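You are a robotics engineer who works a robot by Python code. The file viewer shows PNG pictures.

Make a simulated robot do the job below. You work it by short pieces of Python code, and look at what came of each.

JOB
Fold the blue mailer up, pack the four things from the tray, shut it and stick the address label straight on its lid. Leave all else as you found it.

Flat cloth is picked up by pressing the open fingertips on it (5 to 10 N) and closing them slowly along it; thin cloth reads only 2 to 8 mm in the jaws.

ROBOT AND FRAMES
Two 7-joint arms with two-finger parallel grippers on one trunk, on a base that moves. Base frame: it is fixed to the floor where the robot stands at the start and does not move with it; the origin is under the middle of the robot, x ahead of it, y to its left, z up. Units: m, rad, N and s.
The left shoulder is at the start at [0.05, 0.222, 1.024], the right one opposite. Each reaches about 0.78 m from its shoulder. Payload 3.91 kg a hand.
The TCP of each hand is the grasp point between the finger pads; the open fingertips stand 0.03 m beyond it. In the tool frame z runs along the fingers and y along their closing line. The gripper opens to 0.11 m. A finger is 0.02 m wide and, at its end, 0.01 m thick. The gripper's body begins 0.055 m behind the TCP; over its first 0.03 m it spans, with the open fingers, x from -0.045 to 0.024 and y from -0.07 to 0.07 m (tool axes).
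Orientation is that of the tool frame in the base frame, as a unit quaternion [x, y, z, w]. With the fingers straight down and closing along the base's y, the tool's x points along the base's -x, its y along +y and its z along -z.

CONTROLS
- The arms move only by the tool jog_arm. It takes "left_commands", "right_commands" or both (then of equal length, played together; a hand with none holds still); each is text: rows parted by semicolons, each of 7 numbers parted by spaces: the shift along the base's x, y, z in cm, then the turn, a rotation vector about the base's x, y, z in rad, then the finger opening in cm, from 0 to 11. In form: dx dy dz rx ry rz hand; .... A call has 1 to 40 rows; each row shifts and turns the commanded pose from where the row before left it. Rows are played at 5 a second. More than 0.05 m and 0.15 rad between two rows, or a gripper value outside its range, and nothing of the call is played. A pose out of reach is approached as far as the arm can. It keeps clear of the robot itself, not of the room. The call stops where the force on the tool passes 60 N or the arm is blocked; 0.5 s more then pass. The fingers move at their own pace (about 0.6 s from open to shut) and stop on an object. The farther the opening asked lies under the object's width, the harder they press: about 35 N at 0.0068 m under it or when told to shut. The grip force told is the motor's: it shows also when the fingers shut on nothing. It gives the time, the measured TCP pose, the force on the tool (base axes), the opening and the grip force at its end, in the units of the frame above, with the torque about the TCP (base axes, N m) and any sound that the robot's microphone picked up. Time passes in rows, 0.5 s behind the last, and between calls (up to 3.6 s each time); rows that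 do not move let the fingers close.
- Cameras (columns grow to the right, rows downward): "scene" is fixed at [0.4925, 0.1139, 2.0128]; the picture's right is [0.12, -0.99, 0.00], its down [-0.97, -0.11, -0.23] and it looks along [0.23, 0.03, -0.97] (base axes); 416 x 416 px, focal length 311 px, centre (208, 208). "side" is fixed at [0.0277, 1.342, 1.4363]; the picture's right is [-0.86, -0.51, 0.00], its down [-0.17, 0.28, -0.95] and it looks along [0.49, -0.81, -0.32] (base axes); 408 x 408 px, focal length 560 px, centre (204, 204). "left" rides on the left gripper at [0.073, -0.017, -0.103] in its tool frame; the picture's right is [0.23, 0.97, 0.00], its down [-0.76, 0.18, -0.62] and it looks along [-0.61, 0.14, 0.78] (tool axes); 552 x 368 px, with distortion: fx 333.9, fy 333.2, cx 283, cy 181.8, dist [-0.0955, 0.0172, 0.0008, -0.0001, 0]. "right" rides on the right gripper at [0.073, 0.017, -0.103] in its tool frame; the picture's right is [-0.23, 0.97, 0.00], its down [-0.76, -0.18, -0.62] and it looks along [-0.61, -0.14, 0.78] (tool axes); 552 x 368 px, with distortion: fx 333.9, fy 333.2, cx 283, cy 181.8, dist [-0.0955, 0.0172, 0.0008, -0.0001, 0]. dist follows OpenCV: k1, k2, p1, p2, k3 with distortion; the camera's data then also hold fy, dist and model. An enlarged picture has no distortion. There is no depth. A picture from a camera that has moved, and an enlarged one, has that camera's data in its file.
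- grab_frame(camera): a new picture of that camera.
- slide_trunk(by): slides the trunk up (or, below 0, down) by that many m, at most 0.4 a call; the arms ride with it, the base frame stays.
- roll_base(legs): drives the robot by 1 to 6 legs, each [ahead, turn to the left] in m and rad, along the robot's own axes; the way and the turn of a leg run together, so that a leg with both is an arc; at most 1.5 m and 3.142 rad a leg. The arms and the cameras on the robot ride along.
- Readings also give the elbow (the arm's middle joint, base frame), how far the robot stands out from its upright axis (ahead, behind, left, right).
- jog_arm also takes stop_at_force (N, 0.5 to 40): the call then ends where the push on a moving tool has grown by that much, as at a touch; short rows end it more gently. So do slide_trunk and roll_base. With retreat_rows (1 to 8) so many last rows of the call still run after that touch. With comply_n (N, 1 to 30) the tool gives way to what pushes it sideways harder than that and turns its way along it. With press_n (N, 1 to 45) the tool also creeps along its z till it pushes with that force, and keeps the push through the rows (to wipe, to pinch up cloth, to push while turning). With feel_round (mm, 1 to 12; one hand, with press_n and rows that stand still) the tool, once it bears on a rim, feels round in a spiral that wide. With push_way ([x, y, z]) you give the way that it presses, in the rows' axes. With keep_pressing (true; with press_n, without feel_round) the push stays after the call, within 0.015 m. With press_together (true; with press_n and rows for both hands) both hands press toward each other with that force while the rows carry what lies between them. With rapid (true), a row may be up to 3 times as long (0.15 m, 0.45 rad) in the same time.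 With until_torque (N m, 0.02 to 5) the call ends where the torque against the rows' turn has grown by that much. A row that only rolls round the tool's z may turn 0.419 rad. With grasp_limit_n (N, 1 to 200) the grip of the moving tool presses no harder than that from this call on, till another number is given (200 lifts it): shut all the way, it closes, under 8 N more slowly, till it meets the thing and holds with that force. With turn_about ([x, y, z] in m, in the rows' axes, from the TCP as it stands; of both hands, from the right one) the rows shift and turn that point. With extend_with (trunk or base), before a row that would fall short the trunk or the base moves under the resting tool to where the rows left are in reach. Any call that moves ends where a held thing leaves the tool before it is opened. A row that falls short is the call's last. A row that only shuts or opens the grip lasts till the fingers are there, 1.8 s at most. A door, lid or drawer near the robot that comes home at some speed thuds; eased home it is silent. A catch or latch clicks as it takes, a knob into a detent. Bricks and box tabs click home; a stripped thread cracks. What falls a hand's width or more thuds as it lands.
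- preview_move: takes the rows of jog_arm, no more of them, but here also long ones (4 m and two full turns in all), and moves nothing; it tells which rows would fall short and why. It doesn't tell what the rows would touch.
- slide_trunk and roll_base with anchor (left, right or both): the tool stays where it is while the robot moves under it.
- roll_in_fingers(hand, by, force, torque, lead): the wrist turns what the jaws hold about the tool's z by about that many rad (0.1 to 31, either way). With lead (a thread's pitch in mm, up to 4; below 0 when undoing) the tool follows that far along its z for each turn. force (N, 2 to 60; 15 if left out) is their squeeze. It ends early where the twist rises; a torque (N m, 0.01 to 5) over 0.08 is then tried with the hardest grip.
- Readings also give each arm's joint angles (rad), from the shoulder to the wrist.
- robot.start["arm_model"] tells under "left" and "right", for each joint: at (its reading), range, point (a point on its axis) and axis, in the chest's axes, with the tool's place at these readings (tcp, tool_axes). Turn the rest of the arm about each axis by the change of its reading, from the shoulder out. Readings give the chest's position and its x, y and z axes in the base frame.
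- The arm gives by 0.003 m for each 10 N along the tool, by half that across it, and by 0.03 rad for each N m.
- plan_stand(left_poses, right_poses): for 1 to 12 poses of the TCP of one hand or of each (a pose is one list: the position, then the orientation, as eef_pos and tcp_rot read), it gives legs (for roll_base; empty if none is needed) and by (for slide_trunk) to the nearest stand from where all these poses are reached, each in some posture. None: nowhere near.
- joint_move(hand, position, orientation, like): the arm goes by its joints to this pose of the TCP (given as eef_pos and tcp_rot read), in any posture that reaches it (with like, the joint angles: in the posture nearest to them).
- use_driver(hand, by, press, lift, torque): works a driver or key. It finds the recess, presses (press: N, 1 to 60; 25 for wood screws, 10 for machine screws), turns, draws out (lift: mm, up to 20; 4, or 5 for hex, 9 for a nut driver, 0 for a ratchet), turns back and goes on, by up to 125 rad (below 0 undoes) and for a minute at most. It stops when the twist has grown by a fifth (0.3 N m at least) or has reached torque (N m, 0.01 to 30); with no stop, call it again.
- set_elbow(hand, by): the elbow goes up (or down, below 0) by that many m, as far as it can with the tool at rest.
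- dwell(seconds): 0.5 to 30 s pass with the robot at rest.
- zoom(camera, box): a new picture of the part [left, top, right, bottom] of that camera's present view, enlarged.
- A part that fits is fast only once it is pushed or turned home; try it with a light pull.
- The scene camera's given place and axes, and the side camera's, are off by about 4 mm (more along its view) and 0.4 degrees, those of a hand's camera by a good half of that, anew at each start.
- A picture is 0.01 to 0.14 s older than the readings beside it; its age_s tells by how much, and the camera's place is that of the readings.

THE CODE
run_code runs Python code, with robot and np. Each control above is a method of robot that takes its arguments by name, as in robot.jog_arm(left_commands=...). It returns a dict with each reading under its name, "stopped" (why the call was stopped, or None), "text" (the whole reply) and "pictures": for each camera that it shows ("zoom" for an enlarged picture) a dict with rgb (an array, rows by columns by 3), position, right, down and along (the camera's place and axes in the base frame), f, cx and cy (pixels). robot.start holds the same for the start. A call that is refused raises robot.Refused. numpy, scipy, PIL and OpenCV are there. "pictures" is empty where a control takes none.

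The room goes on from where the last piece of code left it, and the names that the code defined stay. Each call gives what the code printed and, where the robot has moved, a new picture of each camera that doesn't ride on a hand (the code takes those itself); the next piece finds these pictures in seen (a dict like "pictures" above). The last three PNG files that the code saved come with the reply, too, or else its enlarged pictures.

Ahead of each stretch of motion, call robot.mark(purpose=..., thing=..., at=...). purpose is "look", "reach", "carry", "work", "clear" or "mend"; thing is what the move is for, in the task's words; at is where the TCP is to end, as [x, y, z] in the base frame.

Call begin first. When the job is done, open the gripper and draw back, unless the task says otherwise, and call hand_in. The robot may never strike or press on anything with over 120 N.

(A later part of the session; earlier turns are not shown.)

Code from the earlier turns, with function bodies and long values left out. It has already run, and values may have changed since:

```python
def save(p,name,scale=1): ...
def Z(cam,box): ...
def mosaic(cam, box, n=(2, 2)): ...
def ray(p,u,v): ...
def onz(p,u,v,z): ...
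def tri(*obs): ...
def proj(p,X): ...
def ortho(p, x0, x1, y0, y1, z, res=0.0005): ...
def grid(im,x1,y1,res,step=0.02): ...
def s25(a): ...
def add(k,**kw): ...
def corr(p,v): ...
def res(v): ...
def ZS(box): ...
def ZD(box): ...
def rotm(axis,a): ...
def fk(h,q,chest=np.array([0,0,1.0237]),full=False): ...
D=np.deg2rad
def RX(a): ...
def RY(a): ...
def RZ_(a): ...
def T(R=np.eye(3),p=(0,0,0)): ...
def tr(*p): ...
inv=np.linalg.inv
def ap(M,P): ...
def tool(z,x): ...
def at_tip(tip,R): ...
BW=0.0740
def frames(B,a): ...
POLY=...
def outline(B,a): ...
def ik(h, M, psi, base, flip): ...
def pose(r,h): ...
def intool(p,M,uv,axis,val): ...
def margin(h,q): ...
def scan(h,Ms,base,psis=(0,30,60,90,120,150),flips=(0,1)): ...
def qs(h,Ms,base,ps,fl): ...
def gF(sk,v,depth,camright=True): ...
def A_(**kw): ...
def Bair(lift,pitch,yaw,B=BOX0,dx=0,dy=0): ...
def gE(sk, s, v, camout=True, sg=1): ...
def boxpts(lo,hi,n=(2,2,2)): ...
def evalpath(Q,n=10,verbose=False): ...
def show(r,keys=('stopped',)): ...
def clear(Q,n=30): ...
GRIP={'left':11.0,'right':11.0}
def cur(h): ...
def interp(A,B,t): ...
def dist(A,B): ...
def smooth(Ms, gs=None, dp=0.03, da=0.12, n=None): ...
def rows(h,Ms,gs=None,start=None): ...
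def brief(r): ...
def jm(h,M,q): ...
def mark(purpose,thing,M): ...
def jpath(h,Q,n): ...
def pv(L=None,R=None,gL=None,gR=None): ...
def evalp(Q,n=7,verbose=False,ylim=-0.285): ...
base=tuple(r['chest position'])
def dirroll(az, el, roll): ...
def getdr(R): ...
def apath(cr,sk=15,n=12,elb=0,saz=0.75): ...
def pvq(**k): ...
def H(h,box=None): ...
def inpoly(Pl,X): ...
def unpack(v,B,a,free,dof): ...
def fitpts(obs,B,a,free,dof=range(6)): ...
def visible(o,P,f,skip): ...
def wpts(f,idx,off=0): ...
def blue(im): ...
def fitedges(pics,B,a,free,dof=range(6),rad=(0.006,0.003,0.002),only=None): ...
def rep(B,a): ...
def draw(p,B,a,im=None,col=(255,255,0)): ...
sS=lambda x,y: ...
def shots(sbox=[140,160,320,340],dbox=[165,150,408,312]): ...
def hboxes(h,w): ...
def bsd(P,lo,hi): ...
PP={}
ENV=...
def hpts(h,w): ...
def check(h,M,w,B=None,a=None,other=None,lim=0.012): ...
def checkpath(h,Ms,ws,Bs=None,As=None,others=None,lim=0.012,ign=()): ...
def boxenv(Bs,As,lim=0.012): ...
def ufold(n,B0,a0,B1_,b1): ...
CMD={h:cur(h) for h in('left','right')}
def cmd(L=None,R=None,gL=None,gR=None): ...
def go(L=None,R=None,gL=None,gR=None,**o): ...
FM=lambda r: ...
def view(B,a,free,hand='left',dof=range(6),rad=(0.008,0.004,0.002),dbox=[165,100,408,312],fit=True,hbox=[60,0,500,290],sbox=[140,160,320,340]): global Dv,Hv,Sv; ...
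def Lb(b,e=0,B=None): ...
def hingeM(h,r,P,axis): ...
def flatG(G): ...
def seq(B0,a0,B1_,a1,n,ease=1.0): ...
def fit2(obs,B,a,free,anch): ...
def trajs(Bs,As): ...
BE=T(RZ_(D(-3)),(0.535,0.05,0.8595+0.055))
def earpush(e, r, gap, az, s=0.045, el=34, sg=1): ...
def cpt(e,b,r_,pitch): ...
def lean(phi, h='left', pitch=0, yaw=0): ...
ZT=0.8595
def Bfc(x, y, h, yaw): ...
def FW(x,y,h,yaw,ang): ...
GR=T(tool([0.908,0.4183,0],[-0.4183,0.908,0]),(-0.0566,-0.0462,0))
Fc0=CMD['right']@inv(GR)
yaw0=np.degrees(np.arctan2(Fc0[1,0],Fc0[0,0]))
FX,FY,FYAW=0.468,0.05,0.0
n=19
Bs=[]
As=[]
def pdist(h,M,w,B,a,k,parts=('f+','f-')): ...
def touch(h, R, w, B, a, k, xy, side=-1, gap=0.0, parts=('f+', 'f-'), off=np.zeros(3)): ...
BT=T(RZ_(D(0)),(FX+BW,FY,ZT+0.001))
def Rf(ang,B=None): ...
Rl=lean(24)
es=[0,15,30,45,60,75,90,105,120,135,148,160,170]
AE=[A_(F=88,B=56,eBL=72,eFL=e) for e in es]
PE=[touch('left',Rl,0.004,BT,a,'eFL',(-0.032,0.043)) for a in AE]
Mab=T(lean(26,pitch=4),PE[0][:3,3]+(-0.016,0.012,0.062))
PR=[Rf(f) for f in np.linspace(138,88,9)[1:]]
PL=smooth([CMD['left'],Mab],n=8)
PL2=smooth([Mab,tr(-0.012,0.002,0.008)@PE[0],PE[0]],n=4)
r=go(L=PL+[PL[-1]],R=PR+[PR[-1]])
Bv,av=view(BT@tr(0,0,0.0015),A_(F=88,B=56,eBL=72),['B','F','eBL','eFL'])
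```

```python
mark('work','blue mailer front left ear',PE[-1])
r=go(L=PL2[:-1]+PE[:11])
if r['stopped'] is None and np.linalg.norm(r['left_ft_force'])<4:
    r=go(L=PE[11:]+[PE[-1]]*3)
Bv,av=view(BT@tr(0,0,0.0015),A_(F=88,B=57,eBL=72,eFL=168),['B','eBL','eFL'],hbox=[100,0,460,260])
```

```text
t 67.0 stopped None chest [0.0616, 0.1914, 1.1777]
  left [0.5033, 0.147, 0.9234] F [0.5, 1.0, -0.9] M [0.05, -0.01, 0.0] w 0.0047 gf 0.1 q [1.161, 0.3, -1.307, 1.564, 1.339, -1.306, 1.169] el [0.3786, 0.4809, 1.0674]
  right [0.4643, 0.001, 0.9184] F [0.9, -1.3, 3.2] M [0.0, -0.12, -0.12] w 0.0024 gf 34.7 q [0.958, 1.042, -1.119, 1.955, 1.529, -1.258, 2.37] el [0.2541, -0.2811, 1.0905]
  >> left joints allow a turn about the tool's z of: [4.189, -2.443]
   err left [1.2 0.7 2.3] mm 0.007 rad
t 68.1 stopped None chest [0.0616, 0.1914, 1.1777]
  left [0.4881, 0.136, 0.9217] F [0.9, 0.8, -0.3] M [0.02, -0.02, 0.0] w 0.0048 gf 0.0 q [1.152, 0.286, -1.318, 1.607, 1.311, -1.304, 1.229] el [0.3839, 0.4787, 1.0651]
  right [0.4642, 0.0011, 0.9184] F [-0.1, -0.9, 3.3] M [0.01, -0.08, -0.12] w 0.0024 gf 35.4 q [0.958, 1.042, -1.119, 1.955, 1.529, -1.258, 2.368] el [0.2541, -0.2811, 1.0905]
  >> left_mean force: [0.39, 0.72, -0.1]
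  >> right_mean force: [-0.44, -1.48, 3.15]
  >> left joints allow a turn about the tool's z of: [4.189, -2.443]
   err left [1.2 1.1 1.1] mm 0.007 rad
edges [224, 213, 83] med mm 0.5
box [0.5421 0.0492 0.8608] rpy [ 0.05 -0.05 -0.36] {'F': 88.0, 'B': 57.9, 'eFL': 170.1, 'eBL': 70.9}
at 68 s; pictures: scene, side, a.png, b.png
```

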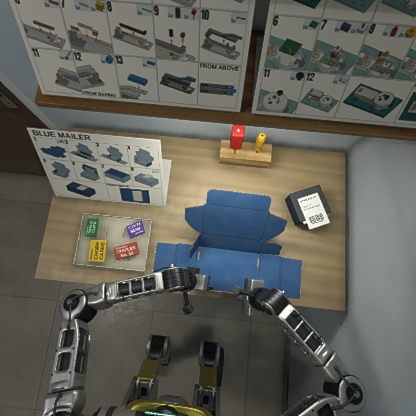

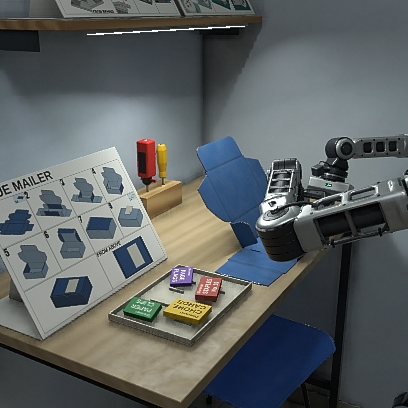

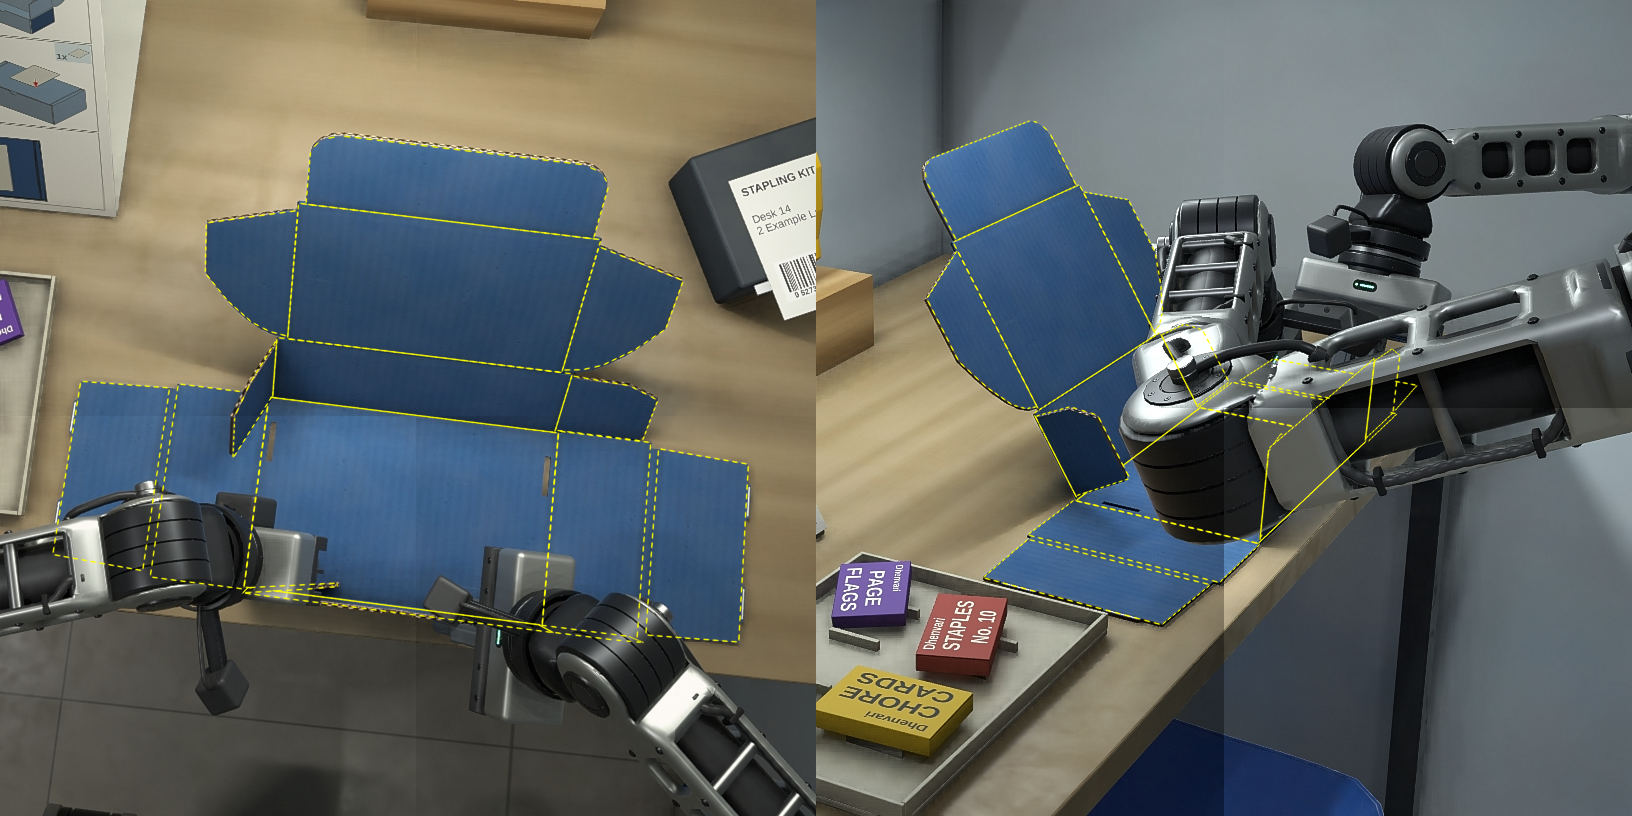

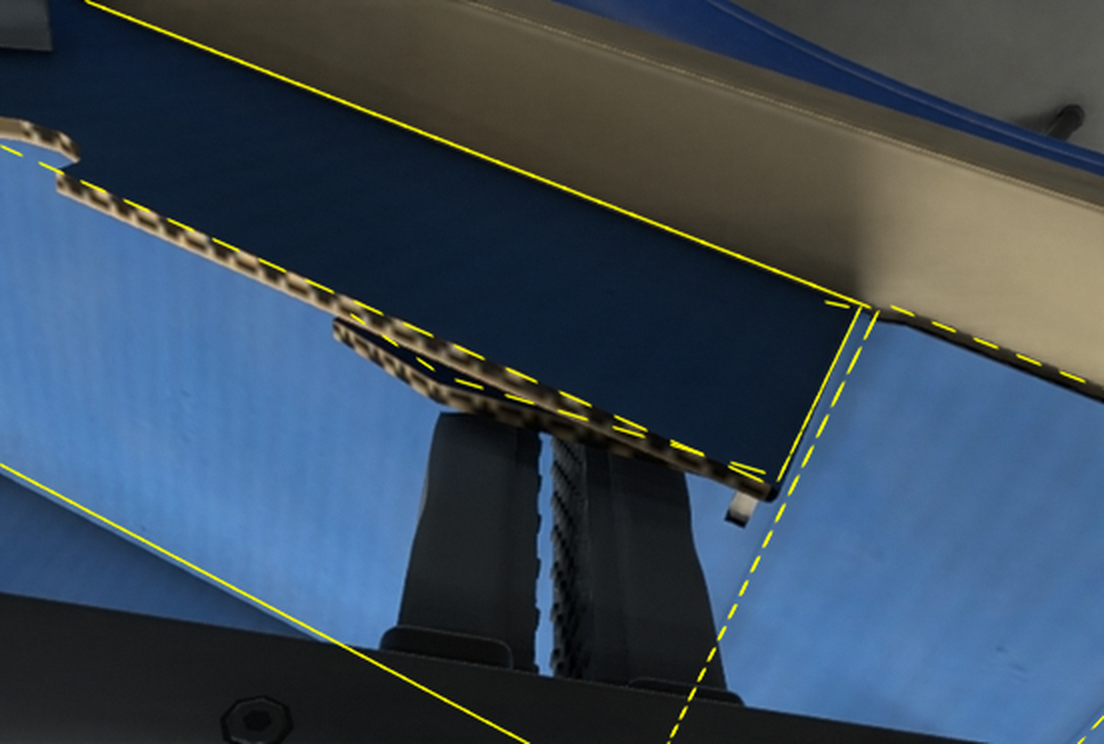

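```python
def Btilt(th,uf,y=0.05):
    return T(RZ_(D(0.97)),(0.4428-0.017*(y-0.05),y,0.858))@T(RY(D(-th)))@tr(-uf,0,0.0015)
def inB(B,tip,Rm):return B@at_tip(tip,Rm)
for th,uf,y in((35,0.0,0.04),(35,-0.02,0.04),(42,-0.02,0.04),(42,-0.03,0.02)):
    B=Btilt(th,uf,y);MR=frames(B,A_(F=88))['F']@GR
    Ls=[inB(B,(-0.03,0.245,-0.02),lean(48)),inB(B,(-0.02,0.13,0.12),lean(45)),inB(B,(-0.02,0.09,0.07),lean(30)),inB(B,(-0.02,0.112,0.02),lean(0))]
    print(th,uf,'front crease',ap(B,(-BW,0,0)),'R',ik('right',MR,D(80),base,0))
    for M in Ls:print('   L',M[:3,3],ik('left',M,D(80),base,0)[0].round(2),check('left',M,0.01,None,None,('right',MR,0.003)))
    print('  ',pvq(R=[Rf(88),frames(Btilt(0,uf,y),A_(F=88))['F']@GR,MR]),'|',pvq(L=[T(lean(30),(0.45,0.3,1.03))]+Ls))
```

```text
35 0.0 front crease [0.3815 0.039  0.8168] R (array([-0.5362,  1.2118, -0.2754,  2.4739,  0.3917, -0.6508,  2.5337]), array([ 0.072 , -0.3078,  1.0731]))
   L [0.413  0.3068 0.8421] [ 0.35  1.08 -1.07  2.11  1.05 -0.33  0.53] {'f+:table': 3}
   L [0.3422 0.1895 0.9634] [ 0.93  0.78 -1.53  2.57  0.3  -1.01  1.64] {}
   L [0.3689 0.1438 0.9264] [ 1.    0.41 -1.61  2.34  0.3  -1.38  1.75] {}
   L [0.3952 0.1512 0.8887] [ 1.01  0.11 -1.64  2.03  0.41 -1.87  1.78] {}
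   every row is in reach | left hand would fall short: row 3 (row 3: joint 4 at its end (1 is at the shoulder)
35 -0.02 front crease [0.3979 0.0392 0.8283] R (array([-0.4051,  1.2395, -0.3278,  2.4683,  0.4718, -0.6822,  2.5338]), array([ 0.0884, -0.3104,  1.0752]))
   L [0.4294 0.3071 0.8536] [ 0.43  1.08 -1.09  2.09  1.12 -0.36  0.51] {'f+:table': -12}
   L [0.3586 0.1898 0.9749] [ 0.96  0.78 -1.46  2.54  0.41 -0.99  1.6 ] {}
   L [0.3853 0.144  0.9379] [ 1.02  0.42 -1.56  2.32  0.37 -1.36  1.71] {}
   L [0.4115 0.1515 0.9002] [ 1.03  0.12 -1.59  2.01  0.44 -1.86  1.74] {}
   every row is in reach | left hand would fall short: row 3 (row 3: joint 4 at its end (1 is at the shoulder)
42 -0.02 front crease [0.4018 0.0393 0.823 ] R (array([-0.5131,  1.1981, -0.3299,  2.441 ,  0.1863, -0.5679,  2.6281]), array([ 0.0718, -0.3059,  1.0682]))
   L [0.43   0.3071 0.8525] [ 0.37  1.08 -1.08  2.09  0.93 -0.26  0.56] {'f+:table': -14}
   L [0.3449 0.1896 0.9641] [ 0.9   0.78 -1.58  2.57  0.12 -1.02  1.63] {}
   L [0.376  0.1439 0.9304] [ 0.98  0.41 -1.65  2.34  0.15 -1.41  1.73] {}
   L [0.4066 0.1514 0.8963] [ 1.    0.11 -1.66  2.03  0.27 -1.9   1.76] {}
   every row is in reach | left hand would fall short: row 3 (row 3: joint 4 at its end (1 is at the shoulder)
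42 -0.03 front crease [0.4096 0.0194 0.8297] R (array([-0.6578,  1.1907, -0.1127,  2.4229,  0.3765, -0.521 ,  2.4649]), array([ 0.0584, -0.3066,  1.076 ]))
   L [0.4377 0.2872 0.8592] [ 0.49  1.03 -1.18  2.1   0.74 -0.29  0.79] {'f+:table': -15}
   L [0.3527 0.1697 0.9707] [ 0.95  0.68 -1.57  2.53  0.17 -1.07  1.65] {}
   L [0.3837 0.124  0.9371] [ 1.    0.33 -1.62  2.29  0.19 -1.42  1.72] {}
   L [0.4144 0.1315 0.903 ] [ 1.01  0.04 -1.64  1.96  0.29 -1.89  1.75] {}
   every row is in reach | left hand would fall short: row 3 (row 3: joint 4 at its end (1 is at the shoulder)
at 68 s; pictures: scene, side
```

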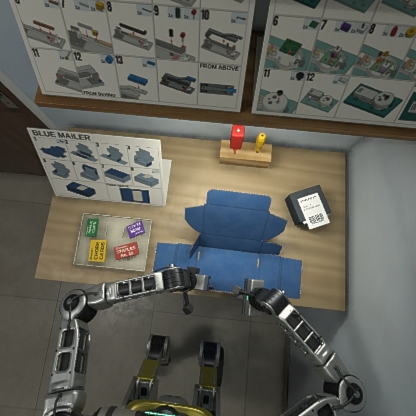

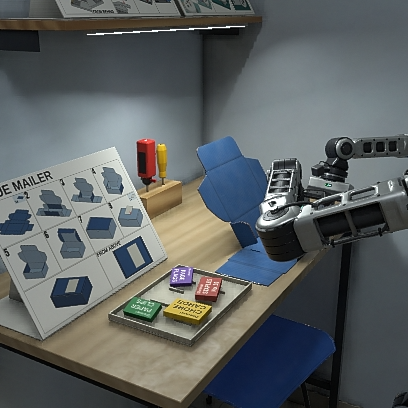

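```python
UF=-0.012;YB=0.045
BO=Btilt(0,UF,YB)@tr(0,0,0.0015)   # level, overhanging; arm frame sits ~1.5 mm higher
aN=A_(F=88,B=58,eBL=71,eFL=88)
Rs=lean(48)
Mout=inB(BO,(-0.05,0.293,0.0),Rs);Mlow=inB(BO,(-0.05,0.278,-0.028),Rs)
W=[CMD['left'],PE[9],tr(0.002,0.004,0.01)@PE[7],T(lean(28),PE[5][:3,3]+(-0.002,0.016,0.045)),T(lean(40),(0.45,0.31,0.965)),Mout,Mlow]
PL=smooth(W,dp=0.03);n=len(PL)
k=6;Bs=[BT]*k+[interp(BT,BO,(lambda s:s*s*(3-2*s))(min(1,(i+1)/5))) for i in range(n-k)]
PR=[Rf(88,B) for B in Bs];print(n)
checkpath('left',PL[4:],0.4,Bs[4:],aN,[('right',M,0.003) for M in PR[4:]],lim=0.012)
os_=[0,10,20,30,40,50,60,70,80,87]
AO=[A_(F=88,B=58,eBL=90,eFL=90,oL=o,bL=1,iL=1.5) for o in os_]
PO=[touch('left',lean(48-6*o/87),0.004,BO,a,'iL',(-0.05+0.012*o/87,0.043)) for o,a in zip(os_,AO)]
for o,M in zip(os_,PO):print(o,M[:3,3],ap(inv(BO)@M,(0,0,0.03)))
checkpath('left',PO,0.4,BO,AO,('right',PR[-1],0.003),ign=('f+:iL','f-:iL'));checkpath('left',smooth([Mlow,PO[0]],n=3),0.4,BO,aN)
pv(L=PL+PO,R=PR+[PR[-1]]*len(PO))
```

```text
12
 clearance left (mm,row): {}
0 [0.4008 0.3071 0.8357] [-0.05    0.2405 -0.0453]
10 [0.4021 0.3109 0.8675] [-0.0486  0.2445 -0.0138]
20 [0.4035 0.3083 0.897 ] [-0.0472  0.2421  0.0154]
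30 [0.4051 0.3003 0.9239] [-0.0459  0.2344  0.0421]
40 [0.4067 0.2873 0.9482] [-0.0445  0.2216  0.0661]
50 [0.4083 0.2689 0.9697] [-0.0431  0.2034  0.0873]
60 [0.41   0.2514 0.9843] [-0.0417  0.1862  0.1016]
70 [0.4117 0.2316 0.9954] [-0.0403  0.1666  0.1126]
80 [0.4135 0.2108 1.0028] [-0.039   0.146   0.1197]
87 [0.4147 0.195  1.0058] [-0.038   0.1304  0.1225]
 clearance left (mm,row): {'motor:table': (-1, 1)}
 clearance left (mm,row): {'f-:iL': (-2, 3), 'motor:table': (-1, 3)}
preview: every row is in reach
at 68 s; pictures: scene, side
```

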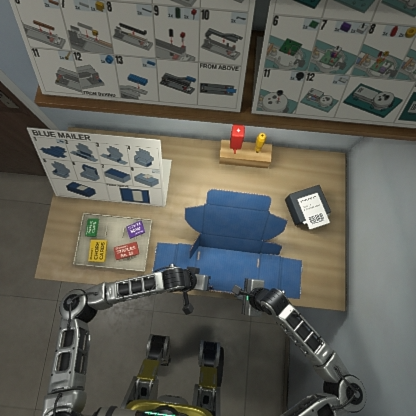

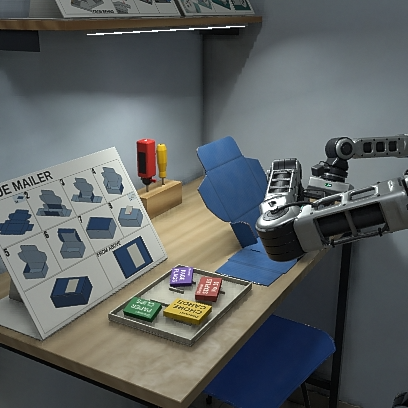

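```python
import inspect
print(POLY)
np.set_printoptions(precision=4,suppress=True)
print(CMD,GRIP)
print(BT,BO,GR)
```

```text
{'bot': [(-0.074, -0.1158), (0.074, -0.1158), (0.074, 0.1158), (-0.074, 0.1158)], 'F': [(0, -0.1128), (0, 0.1128), (-0.0735, 0.1128), (-0.0735, -0.1128)], 'B': [(0, -0.1128), (0, 0.1128), (0.0735, 0.1128), (0.0735, -0.1128)], 'lid': [(0, -0.1047), (0, 0.1047), (0.144, 0.1047), (0.144, -0.1047)], 'tuck': [(0, -0.0995), (0, 0.0995), (0.05, 0.0995), (0.061, 0.093), (0.066, 0.08), (0.066, -0.08), (0.061, -0.093), (0.05, -0.0995)], 'eBL': [(0.003, 0), (0.003, 0.069), (0.055, 0.069), (0.068, 0.0445), (0.071, 0)], 'eFL': [(-0.003, 0), (-0.003, 0.069), (-0.055, 0.069), (-0.068, 0.0445), (-0.071, 0)], 'wL': [(0.003, 0), (0.006, 0.014), (0.014, 0.028), (0.035, 0.047), (0.062, 0.064), (0.114, 0.064), (0.137, 0)], 'oL': [(-0.0755, 0), (0.0755, 0), (0.0755, 0.0732), (-0.0755, 0.0732)], 'bL': [(-0.0715, 0), (0.0715, 0), (0.0715, 0.0065), (-0.0715, 0.0065)], 'iL': [(-0.0715, 0), (0.0715, 0), (0.068, 0.0712), (-0.068, 0.0712)], 'eBR': [(0.003, 0), (0.003, -0.069), (0.055, -0.069), (0.068, -0.0445), (0.071, 0)], 'eFR': [(-0.003, 0), (-0.003, -0.069), (-0.055, -0.069), (-0.068, -0.0445), (-0.071, 0)], 'wR': [(0.003, 0), (0.006, -0.014), (0.014, -0.028), (0.035, -0.047), (0.062, -0.064), (0.114, -0.064), (0.137, 0)], 'oR': [(-0.0755, 0), (0.0755, 0), (0.0755, -0.0732), (-0.0755, -0.0732)], 'bR': [(-0.0715, 0), (0.0715, 0), (0.0715, -0.0065), (-0.0715, -0.0065)], 'iR': [(-0.0715, 0), (0.0715, 0), (0.068, -0.0712), (-0.068, -0.0712)]}
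{'left': array([[-1.    ,  0.    ,  0.    ,  0.4869],
       [ 0.    ,  0.9135, -0.4067,  0.1349],
       [ 0.    , -0.4067, -0.9135,  0.9206],
       [ 0.    ,  0.    ,  0.    ,  1.    ]]), 'right': array([[-0.0146,  0.9994,  0.0317,  0.466 ],
       [ 0.9083,  0.    ,  0.4184,  0.0038],
       [ 0.4182,  0.0349, -0.9077,  0.9171],
       [ 0.    ,  0.    ,  0.    ,  1.    ]])} {'left': np.float64(0.4), 'right': 0}
[[1.     0.     0.     0.542 ]
 [0.     1.     0.     0.05  ]
 [0.     0.     1.     0.8605]
 [0.     0.     0.     1.    ]] [[ 0.9999 -0.0169  0.      0.4549]
 [ 0.0169  0.9999  0.      0.0452]
 [ 0.      0.      1.      0.861 ]
 [ 0.      0.      0.      1.    ]] [[-0.4184  0.      0.9083 -0.0566]
 [ 0.9083 -0.      0.4184 -0.0462]
 [ 0.      1.      0.      0.    ]
 [ 0.      0.      0.      1.    ]]
at 68 s; pictures: none, as the robot has not moved
```

```python
a=A_(F=88,B=58,eBL=71,eFL=170)
Bv,av=view(BT,a,[],fit=False)
print(len(PL),len(PR),len(PO))
for M in PL:print(M[:3,3])
for M in PR:print(M[:3,3])
for M in PO:print(M[:3,3],M[:3,2])
print(hboxes('left',0.02))
print(ENV.keys())
for k,(E,lo,hi) in ENV.items():print(k,E[:3,3],lo,hi)
```

```text
box [0.542  0.05   0.8605] rpy [0. 0. 0.] {'F': 88.0, 'B': 58.0, 'eFL': 170.0, 'eBL': 71.0}
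12 12 10
[0.5079 0.1557 0.9214]
[0.5137 0.1825 0.9328]
[0.5082 0.2029 0.9577]
[0.499  0.225  0.9662]
[0.4857 0.2527 0.966 ]
[0.4696 0.2812 0.9657]
[0.4536 0.3053 0.9652]
[0.4378 0.3239 0.9586]
[0.4198 0.3416 0.9366]
[0.4051 0.3548 0.9072]
[0.3996 0.3595 0.8794]
[0.3998 0.3446 0.8531]
[0.466  0.0038 0.9171]
[0.466  0.0038 0.9171]
[0.466  0.0038 0.9171]
[0.466  0.0038 0.9171]
[0.466  0.0038 0.9171]
[0.466  0.0038 0.9171]
[0.457  0.0032 0.9171]
[0.4356 0.0017 0.9172]
[ 0.4101 -0.0001  0.9174]
[ 0.3887 -0.0016  0.9175]
[ 0.3797 -0.0023  0.9176]
[ 0.3797 -0.0023  0.9176]
[0.4008 0.3071 0.8357] [ 0.     -0.7431 -0.6691]
[0.4021 0.3109 0.8675] [ 0.    -0.735 -0.678]
[0.4035 0.3083 0.897 ] [ 0.     -0.7268 -0.6868]
[0.4051 0.3003 0.9239] [ 0.     -0.7185 -0.6955]
[0.4067 0.2873 0.9482] [ 0.     -0.7101 -0.7041]
[0.4083 0.2689 0.9697] [ 0.     -0.7016 -0.7126]
[0.41   0.2514 0.9843] [ 0.     -0.6929 -0.721 ]
[0.4117 0.2316 0.9954] [ 0.     -0.6842 -0.7293]
[0.4135 0.2108 1.0028] [ 0.     -0.6754 -0.7375]
[0.4147 0.195  1.0058] [ 0.     -0.6691 -0.7431]
[('f+', (-0.01, 0.01, 0), (0.01, 0.0195, 0.03)), ('f+', (-0.01, 0.01, -0.045), (0.01, 0.025, 0)), ('f+', (-0.013, 0.009000000000000001, -0.055), (0.013, 0.028999999999999998, -0.045)), ('f-', (-0.01, -0.0195, 0), (0.01, -0.01, 0.03)), ('f-', (-0.01, -0.025, -0.045), (0.01, -0.01, 0)), ('f-', (-0.013, -0.028999999999999998, -0.055), (0.013, -0.009000000000000001, -0.045)), ('palm', (-0.024, -0.056, -0.12), (0.024, 0.056, -0.055)), ('motor', (-0.045, -0.025, -0.12), (-0.02, 0.025, -0.06)), ('wrist', (-0.045, -0.045, -0.24), (0.045, 0.045, -0.12)), ('cam', (0.055, -0.039, -0.128), (0.098, 0.0049999999999999975, -0.083)), ('stalk', (0.02, -0.029, -0.16), (0.085, -0.005000000000000001, -0.11))]
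dict_keys(['table', 'wall', 'tray', 'disp', 'sheet', 'rack'])
table [0. 0. 0.] (0.441, -0.378, 0.825) (1.05, 0.74, 0.858)
wall [0. 0. 0.] (-1, -0.6, 0) (1.2, -0.398, 2)
tray [0. 0. 0.] (0.498, 0.345, 0.85) (0.692, 0.607, 0.893)
disp [ 0.815 -0.222  0.858] (-0.06, -0.066, 0) (0.06, 0.066, 0.092)
sheet [0.745 0.305 0.858] (0, 0, 0) (0.02, 0.43, 0.31)
rack [0. 0. 0.] (0.945, -0.08, 0.85) (1.03, 0.125, 1.1)
at 68 s; pictures: a.png, b.png
```

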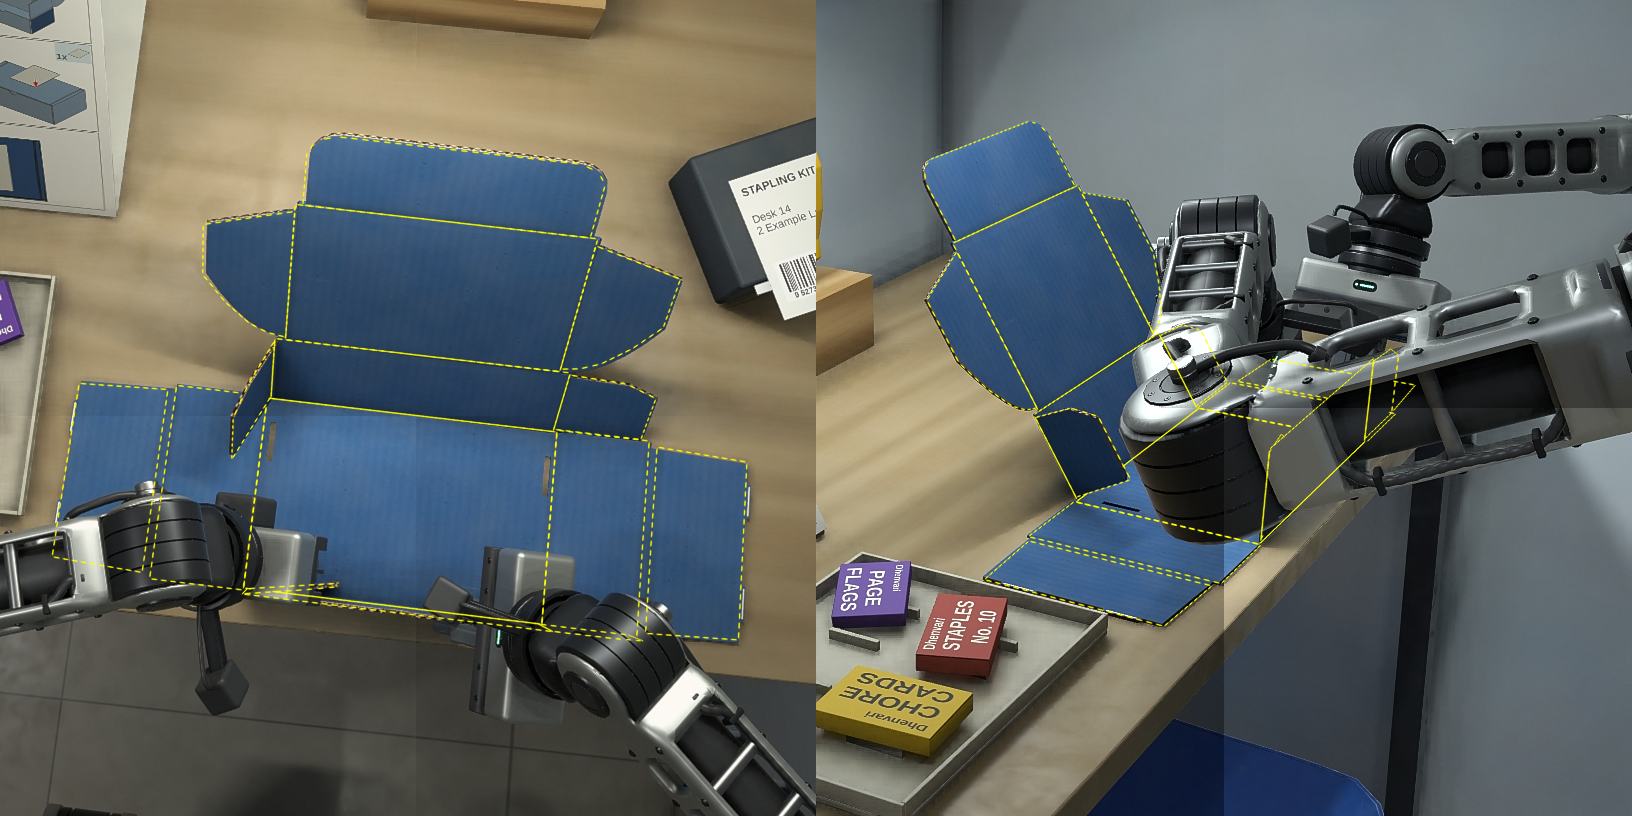

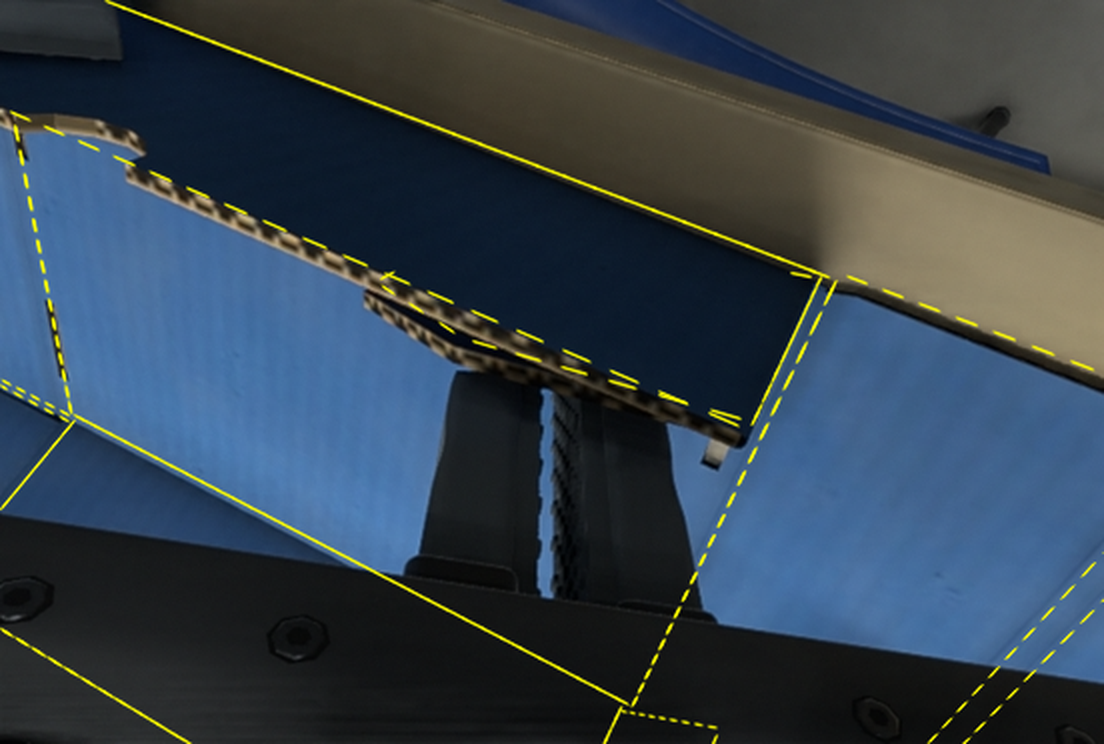

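```python
angs=[0,9,19,29,39,49,58,67,76,83,88]
PO=[];AO=[]
for k,o in enumerate(angs):
    t=min(1,o/50);ln=48-6*o/88
    aa=A_(F=88,B=58,eBL=71+19*min(1,o/88),eFL=88,oL=o);AO.append(aa)
    Rm=BO[:3,:3]@lean(ln,'left')
    PO.append(touch('left',Rm,0.004,BO,aa,'iL',(-0.06+0.025*min(1,o/70),0.057-0.014*t)))
for M in PO:print(M[:3,3],ap(inv(BO),ap(M,(0,0,0.03))))
Rh=PR[-1]
checkpath('left',PO,0.4,BO,AO,('right',Rh,0.0025))
print(dist(PL[-1],PO[0]))
ins=interp(PL[-1],PO[0],4) if False else smooth([PL[-1],PO[0]],n=4)
checkpath('left',ins,0.4,BO,AO[0],('right',Rh,0.0025))
print(PL[-1][:3,:3]); print(PO[0][:3,:3])
```

```text
[0.3902 0.3189 0.8433] [-0.06    0.2525 -0.0377]
[0.3934 0.3198 0.8693] [-0.0568  0.2535 -0.012 ]
[0.3971 0.3156 0.8968] [-0.0532  0.2495  0.0152]
[0.4009 0.3036 0.9271] [-0.0496  0.2377  0.0453]
[0.4047 0.2891 0.9491] [-0.0461  0.2234  0.067 ]
[0.4085 0.2718 0.9666] [-0.0425  0.2063  0.0843]
[0.412  0.257  0.9799] [-0.0393  0.1916  0.0973]
[0.4155 0.2394 0.9913] [-0.0361  0.1742  0.1085]
[0.4169 0.2211 0.9994] [-0.035   0.1562  0.1164]
[0.4171 0.2063 1.0036] [-0.035   0.1415  0.1205]
[0.4173 0.1951 1.0056] [-0.035   0.1305  0.1223]
 clearance left (mm,row): {'f-:iL': (0, 1), 'motor:table': (10, 1), 'f+:iL': (11, 9)}
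(np.float64(0.02907425837403253), 2.776912483567713e-17)
 clearance left (mm,row): {'f-:iL': (0, 4), 'motor:table': (10, 3)}
[[-0.9999 -0.0113  0.0126]
 [-0.0169  0.669  -0.743 ]
 [ 0.     -0.7431 -0.6691]]
[[-0.9999 -0.0113  0.0126]
 [-0.0169  0.669  -0.743 ]
 [ 0.     -0.7431 -0.6691]]
at 68 s; pictures: none, as the robot has not moved
```

```python
mark('reach','blue mailer: left side wall',PL[-1])
r=go(L=PL,R=PR,gL=[0.4]*12,gR=[0]*12)
Bv,av=view(BO,A_(F=88,B=58,eBL=71,eFL=88),['F','B','eBL','eFL'],rad=(0.006,0.004,0.002))
```

```text
t 71.0 stopped None chest [0.0617, 0.1915, 1.1775]
  left [0.4016, 0.3431, 0.8552] F [-0.8, 0.5, -0.4] M [-0.01, -0.02, -0.04] w 0.0048 gf 0.0 q [0.586, 1.124, -1.107, 1.972, 1.812, -0.796, 0.417] el [0.2007, 0.6746, 1.0648]
  right [0.3789, -0.0023, 0.9194] F [0.2, -0.8, 0.0] M [0.04, -0.04, 0.03] w 0.0024 gf 35.1 q [0.845, 1.264, -1.115, 2.279, 1.494, -1.161, 2.468] el [0.1941, -0.3092, 1.1144]
  >> left joints allow a turn about the tool's z of: [3.316, -2.618]
  >> right joints allow a turn about the tool's z of: [0.524, -5.411]
   err left [ 1.8 -1.5  2.1] mm 0.007 rad
   err right [-0.8 -0.   1.8] mm 0.007 rad
edges [267, 316, 19] med mm 0.43
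box [0.453  0.0465 0.8604] rpy [-0.02 -0.55  0.96] {'F': 87.8, 'B': 55.4, 'eFL': 87.0, 'eBL': 71.0}
at 71 s; pictures: scene, side, a.png, b.png
```

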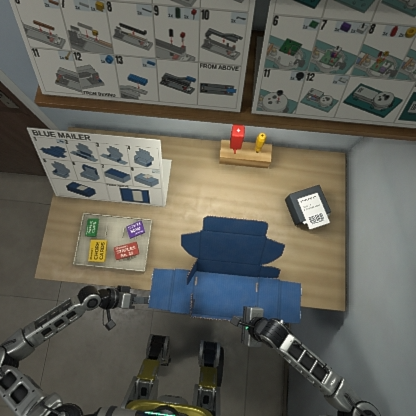

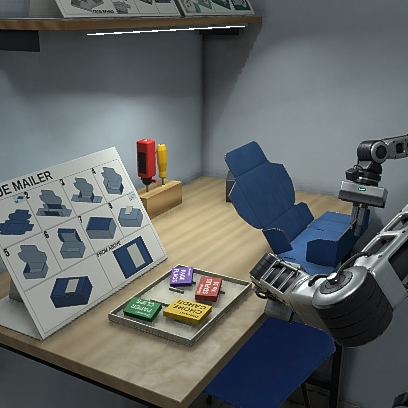

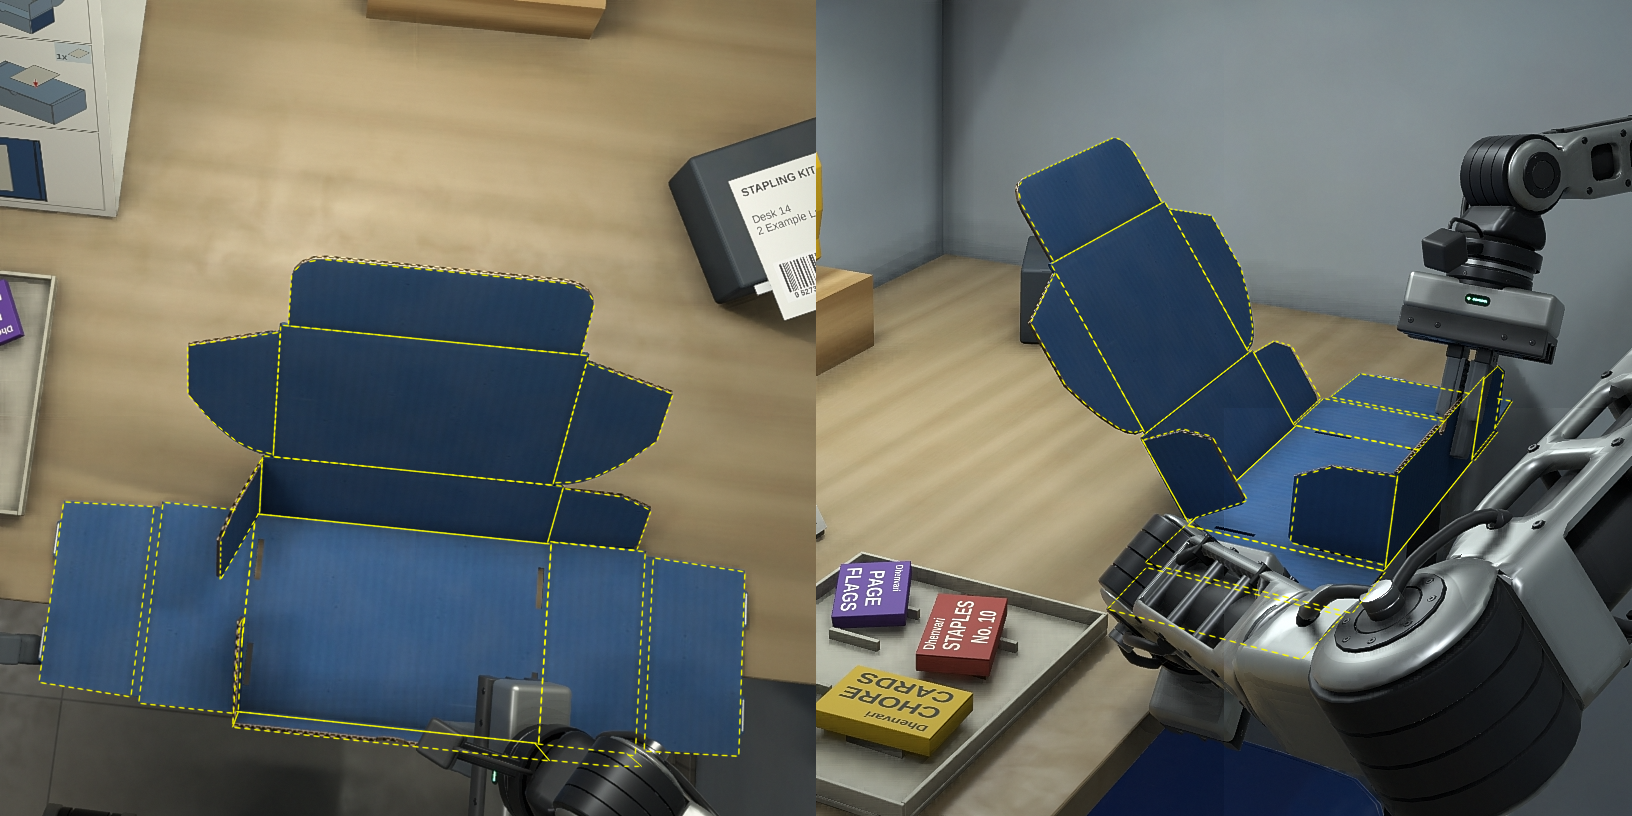

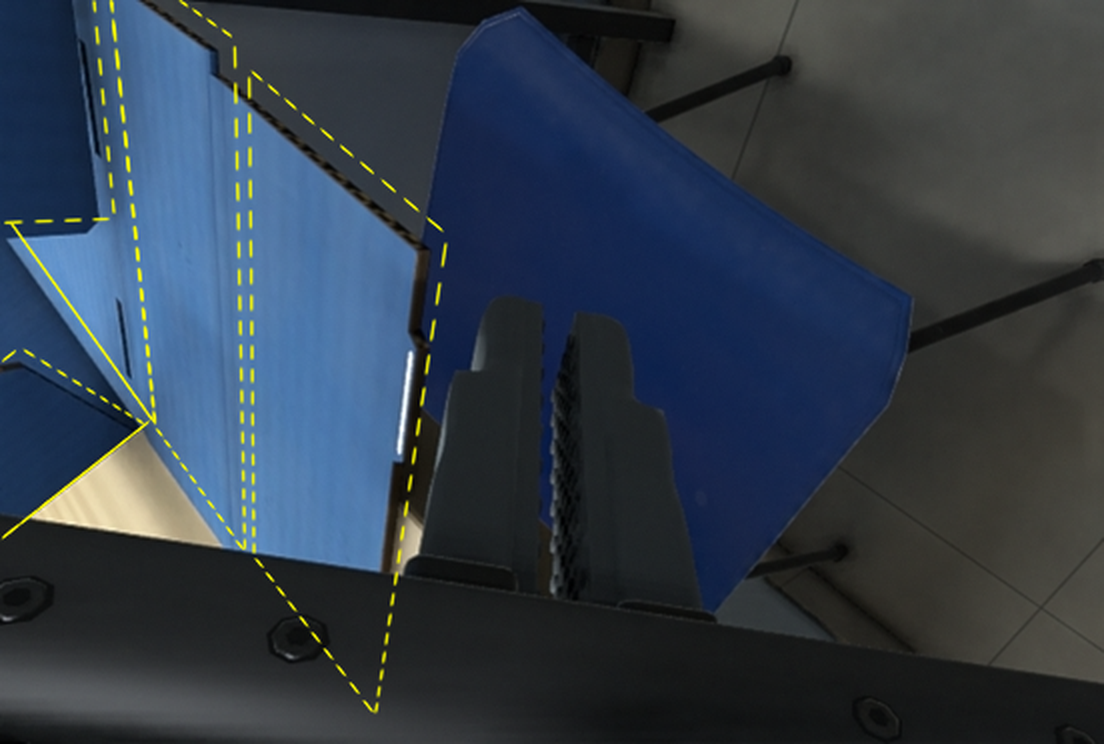

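```python
P1=smooth([CMD['left'],PO[0]],n=2)[:1]+PO
P1[1]=touch('left',BO[:3,:3]@lean(48,'left'),0.004,BO,A_(F=88,oL=1),'iL',(-0.06,0.060))
for A,B in zip([CMD['left']]+P1[:-1],P1):print(np.round(dist(A,B),3),end=' ')
assert pv(L=P1,gL=[0.4]*len(P1))
mark('work','blue mailer: left outer wall',P1[-1])
r=go(L=P1,gL=[0.4]*len(P1))
Bv,av=view(BO,A_(F=88,B=55,eBL=88,eFL=89,oL=88),['F','B','eBL','oL'],rad=(0.006,0.004,0.002))
```

```text
[0.015 0.   ] [0.011 0.   ] [0.021 0.011] [0.028 0.012] [0.033 0.012] [0.027 0.012] [0.025 0.012] [0.02  0.011] [0.021 0.011] [0.02  0.011] [0.015 0.008] [0.011 0.006] preview: every row is in reach
t 73.9 stopped None chest [0.0615, 0.1915, 1.1799]
  left [0.4198, 0.1956, 1.0052] F [0.2, 0.0, 0.0] M [0.01, -0.03, -0.01] w 0.0047 gf 0.1 q [1.068, 0.677, -1.129, 2.121, 1.464, -1.143, 1.316] el [0.3293, 0.5875, 1.0697]
  right [0.3792, -0.0024, 0.919] F [0.0, -1.0, 0.5] M [0.02, -0.06, -0.17] w 0.0024 gf 35.0 q [0.841, 1.264, -1.117, 2.279, 1.485, -1.155, 2.473] el [0.1984, -0.3104, 1.1147]
  >> left joints allow a turn about the tool's z of: [4.189, -1.745]
   err left [ 2.5  0.5 -0.4] mm 0.003 rad
edges [297, 99, 131] med mm 0.65
box [0.4545 0.0454 0.863 ] rpy [0.18 1.85 0.36] {'F': 88.7, 'B': 58.9, 'eFL': 89.0, 'eBL': 87.9, 'oL': 89.6}
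at 74 s; pictures: scene, side, a.png, b.png
```

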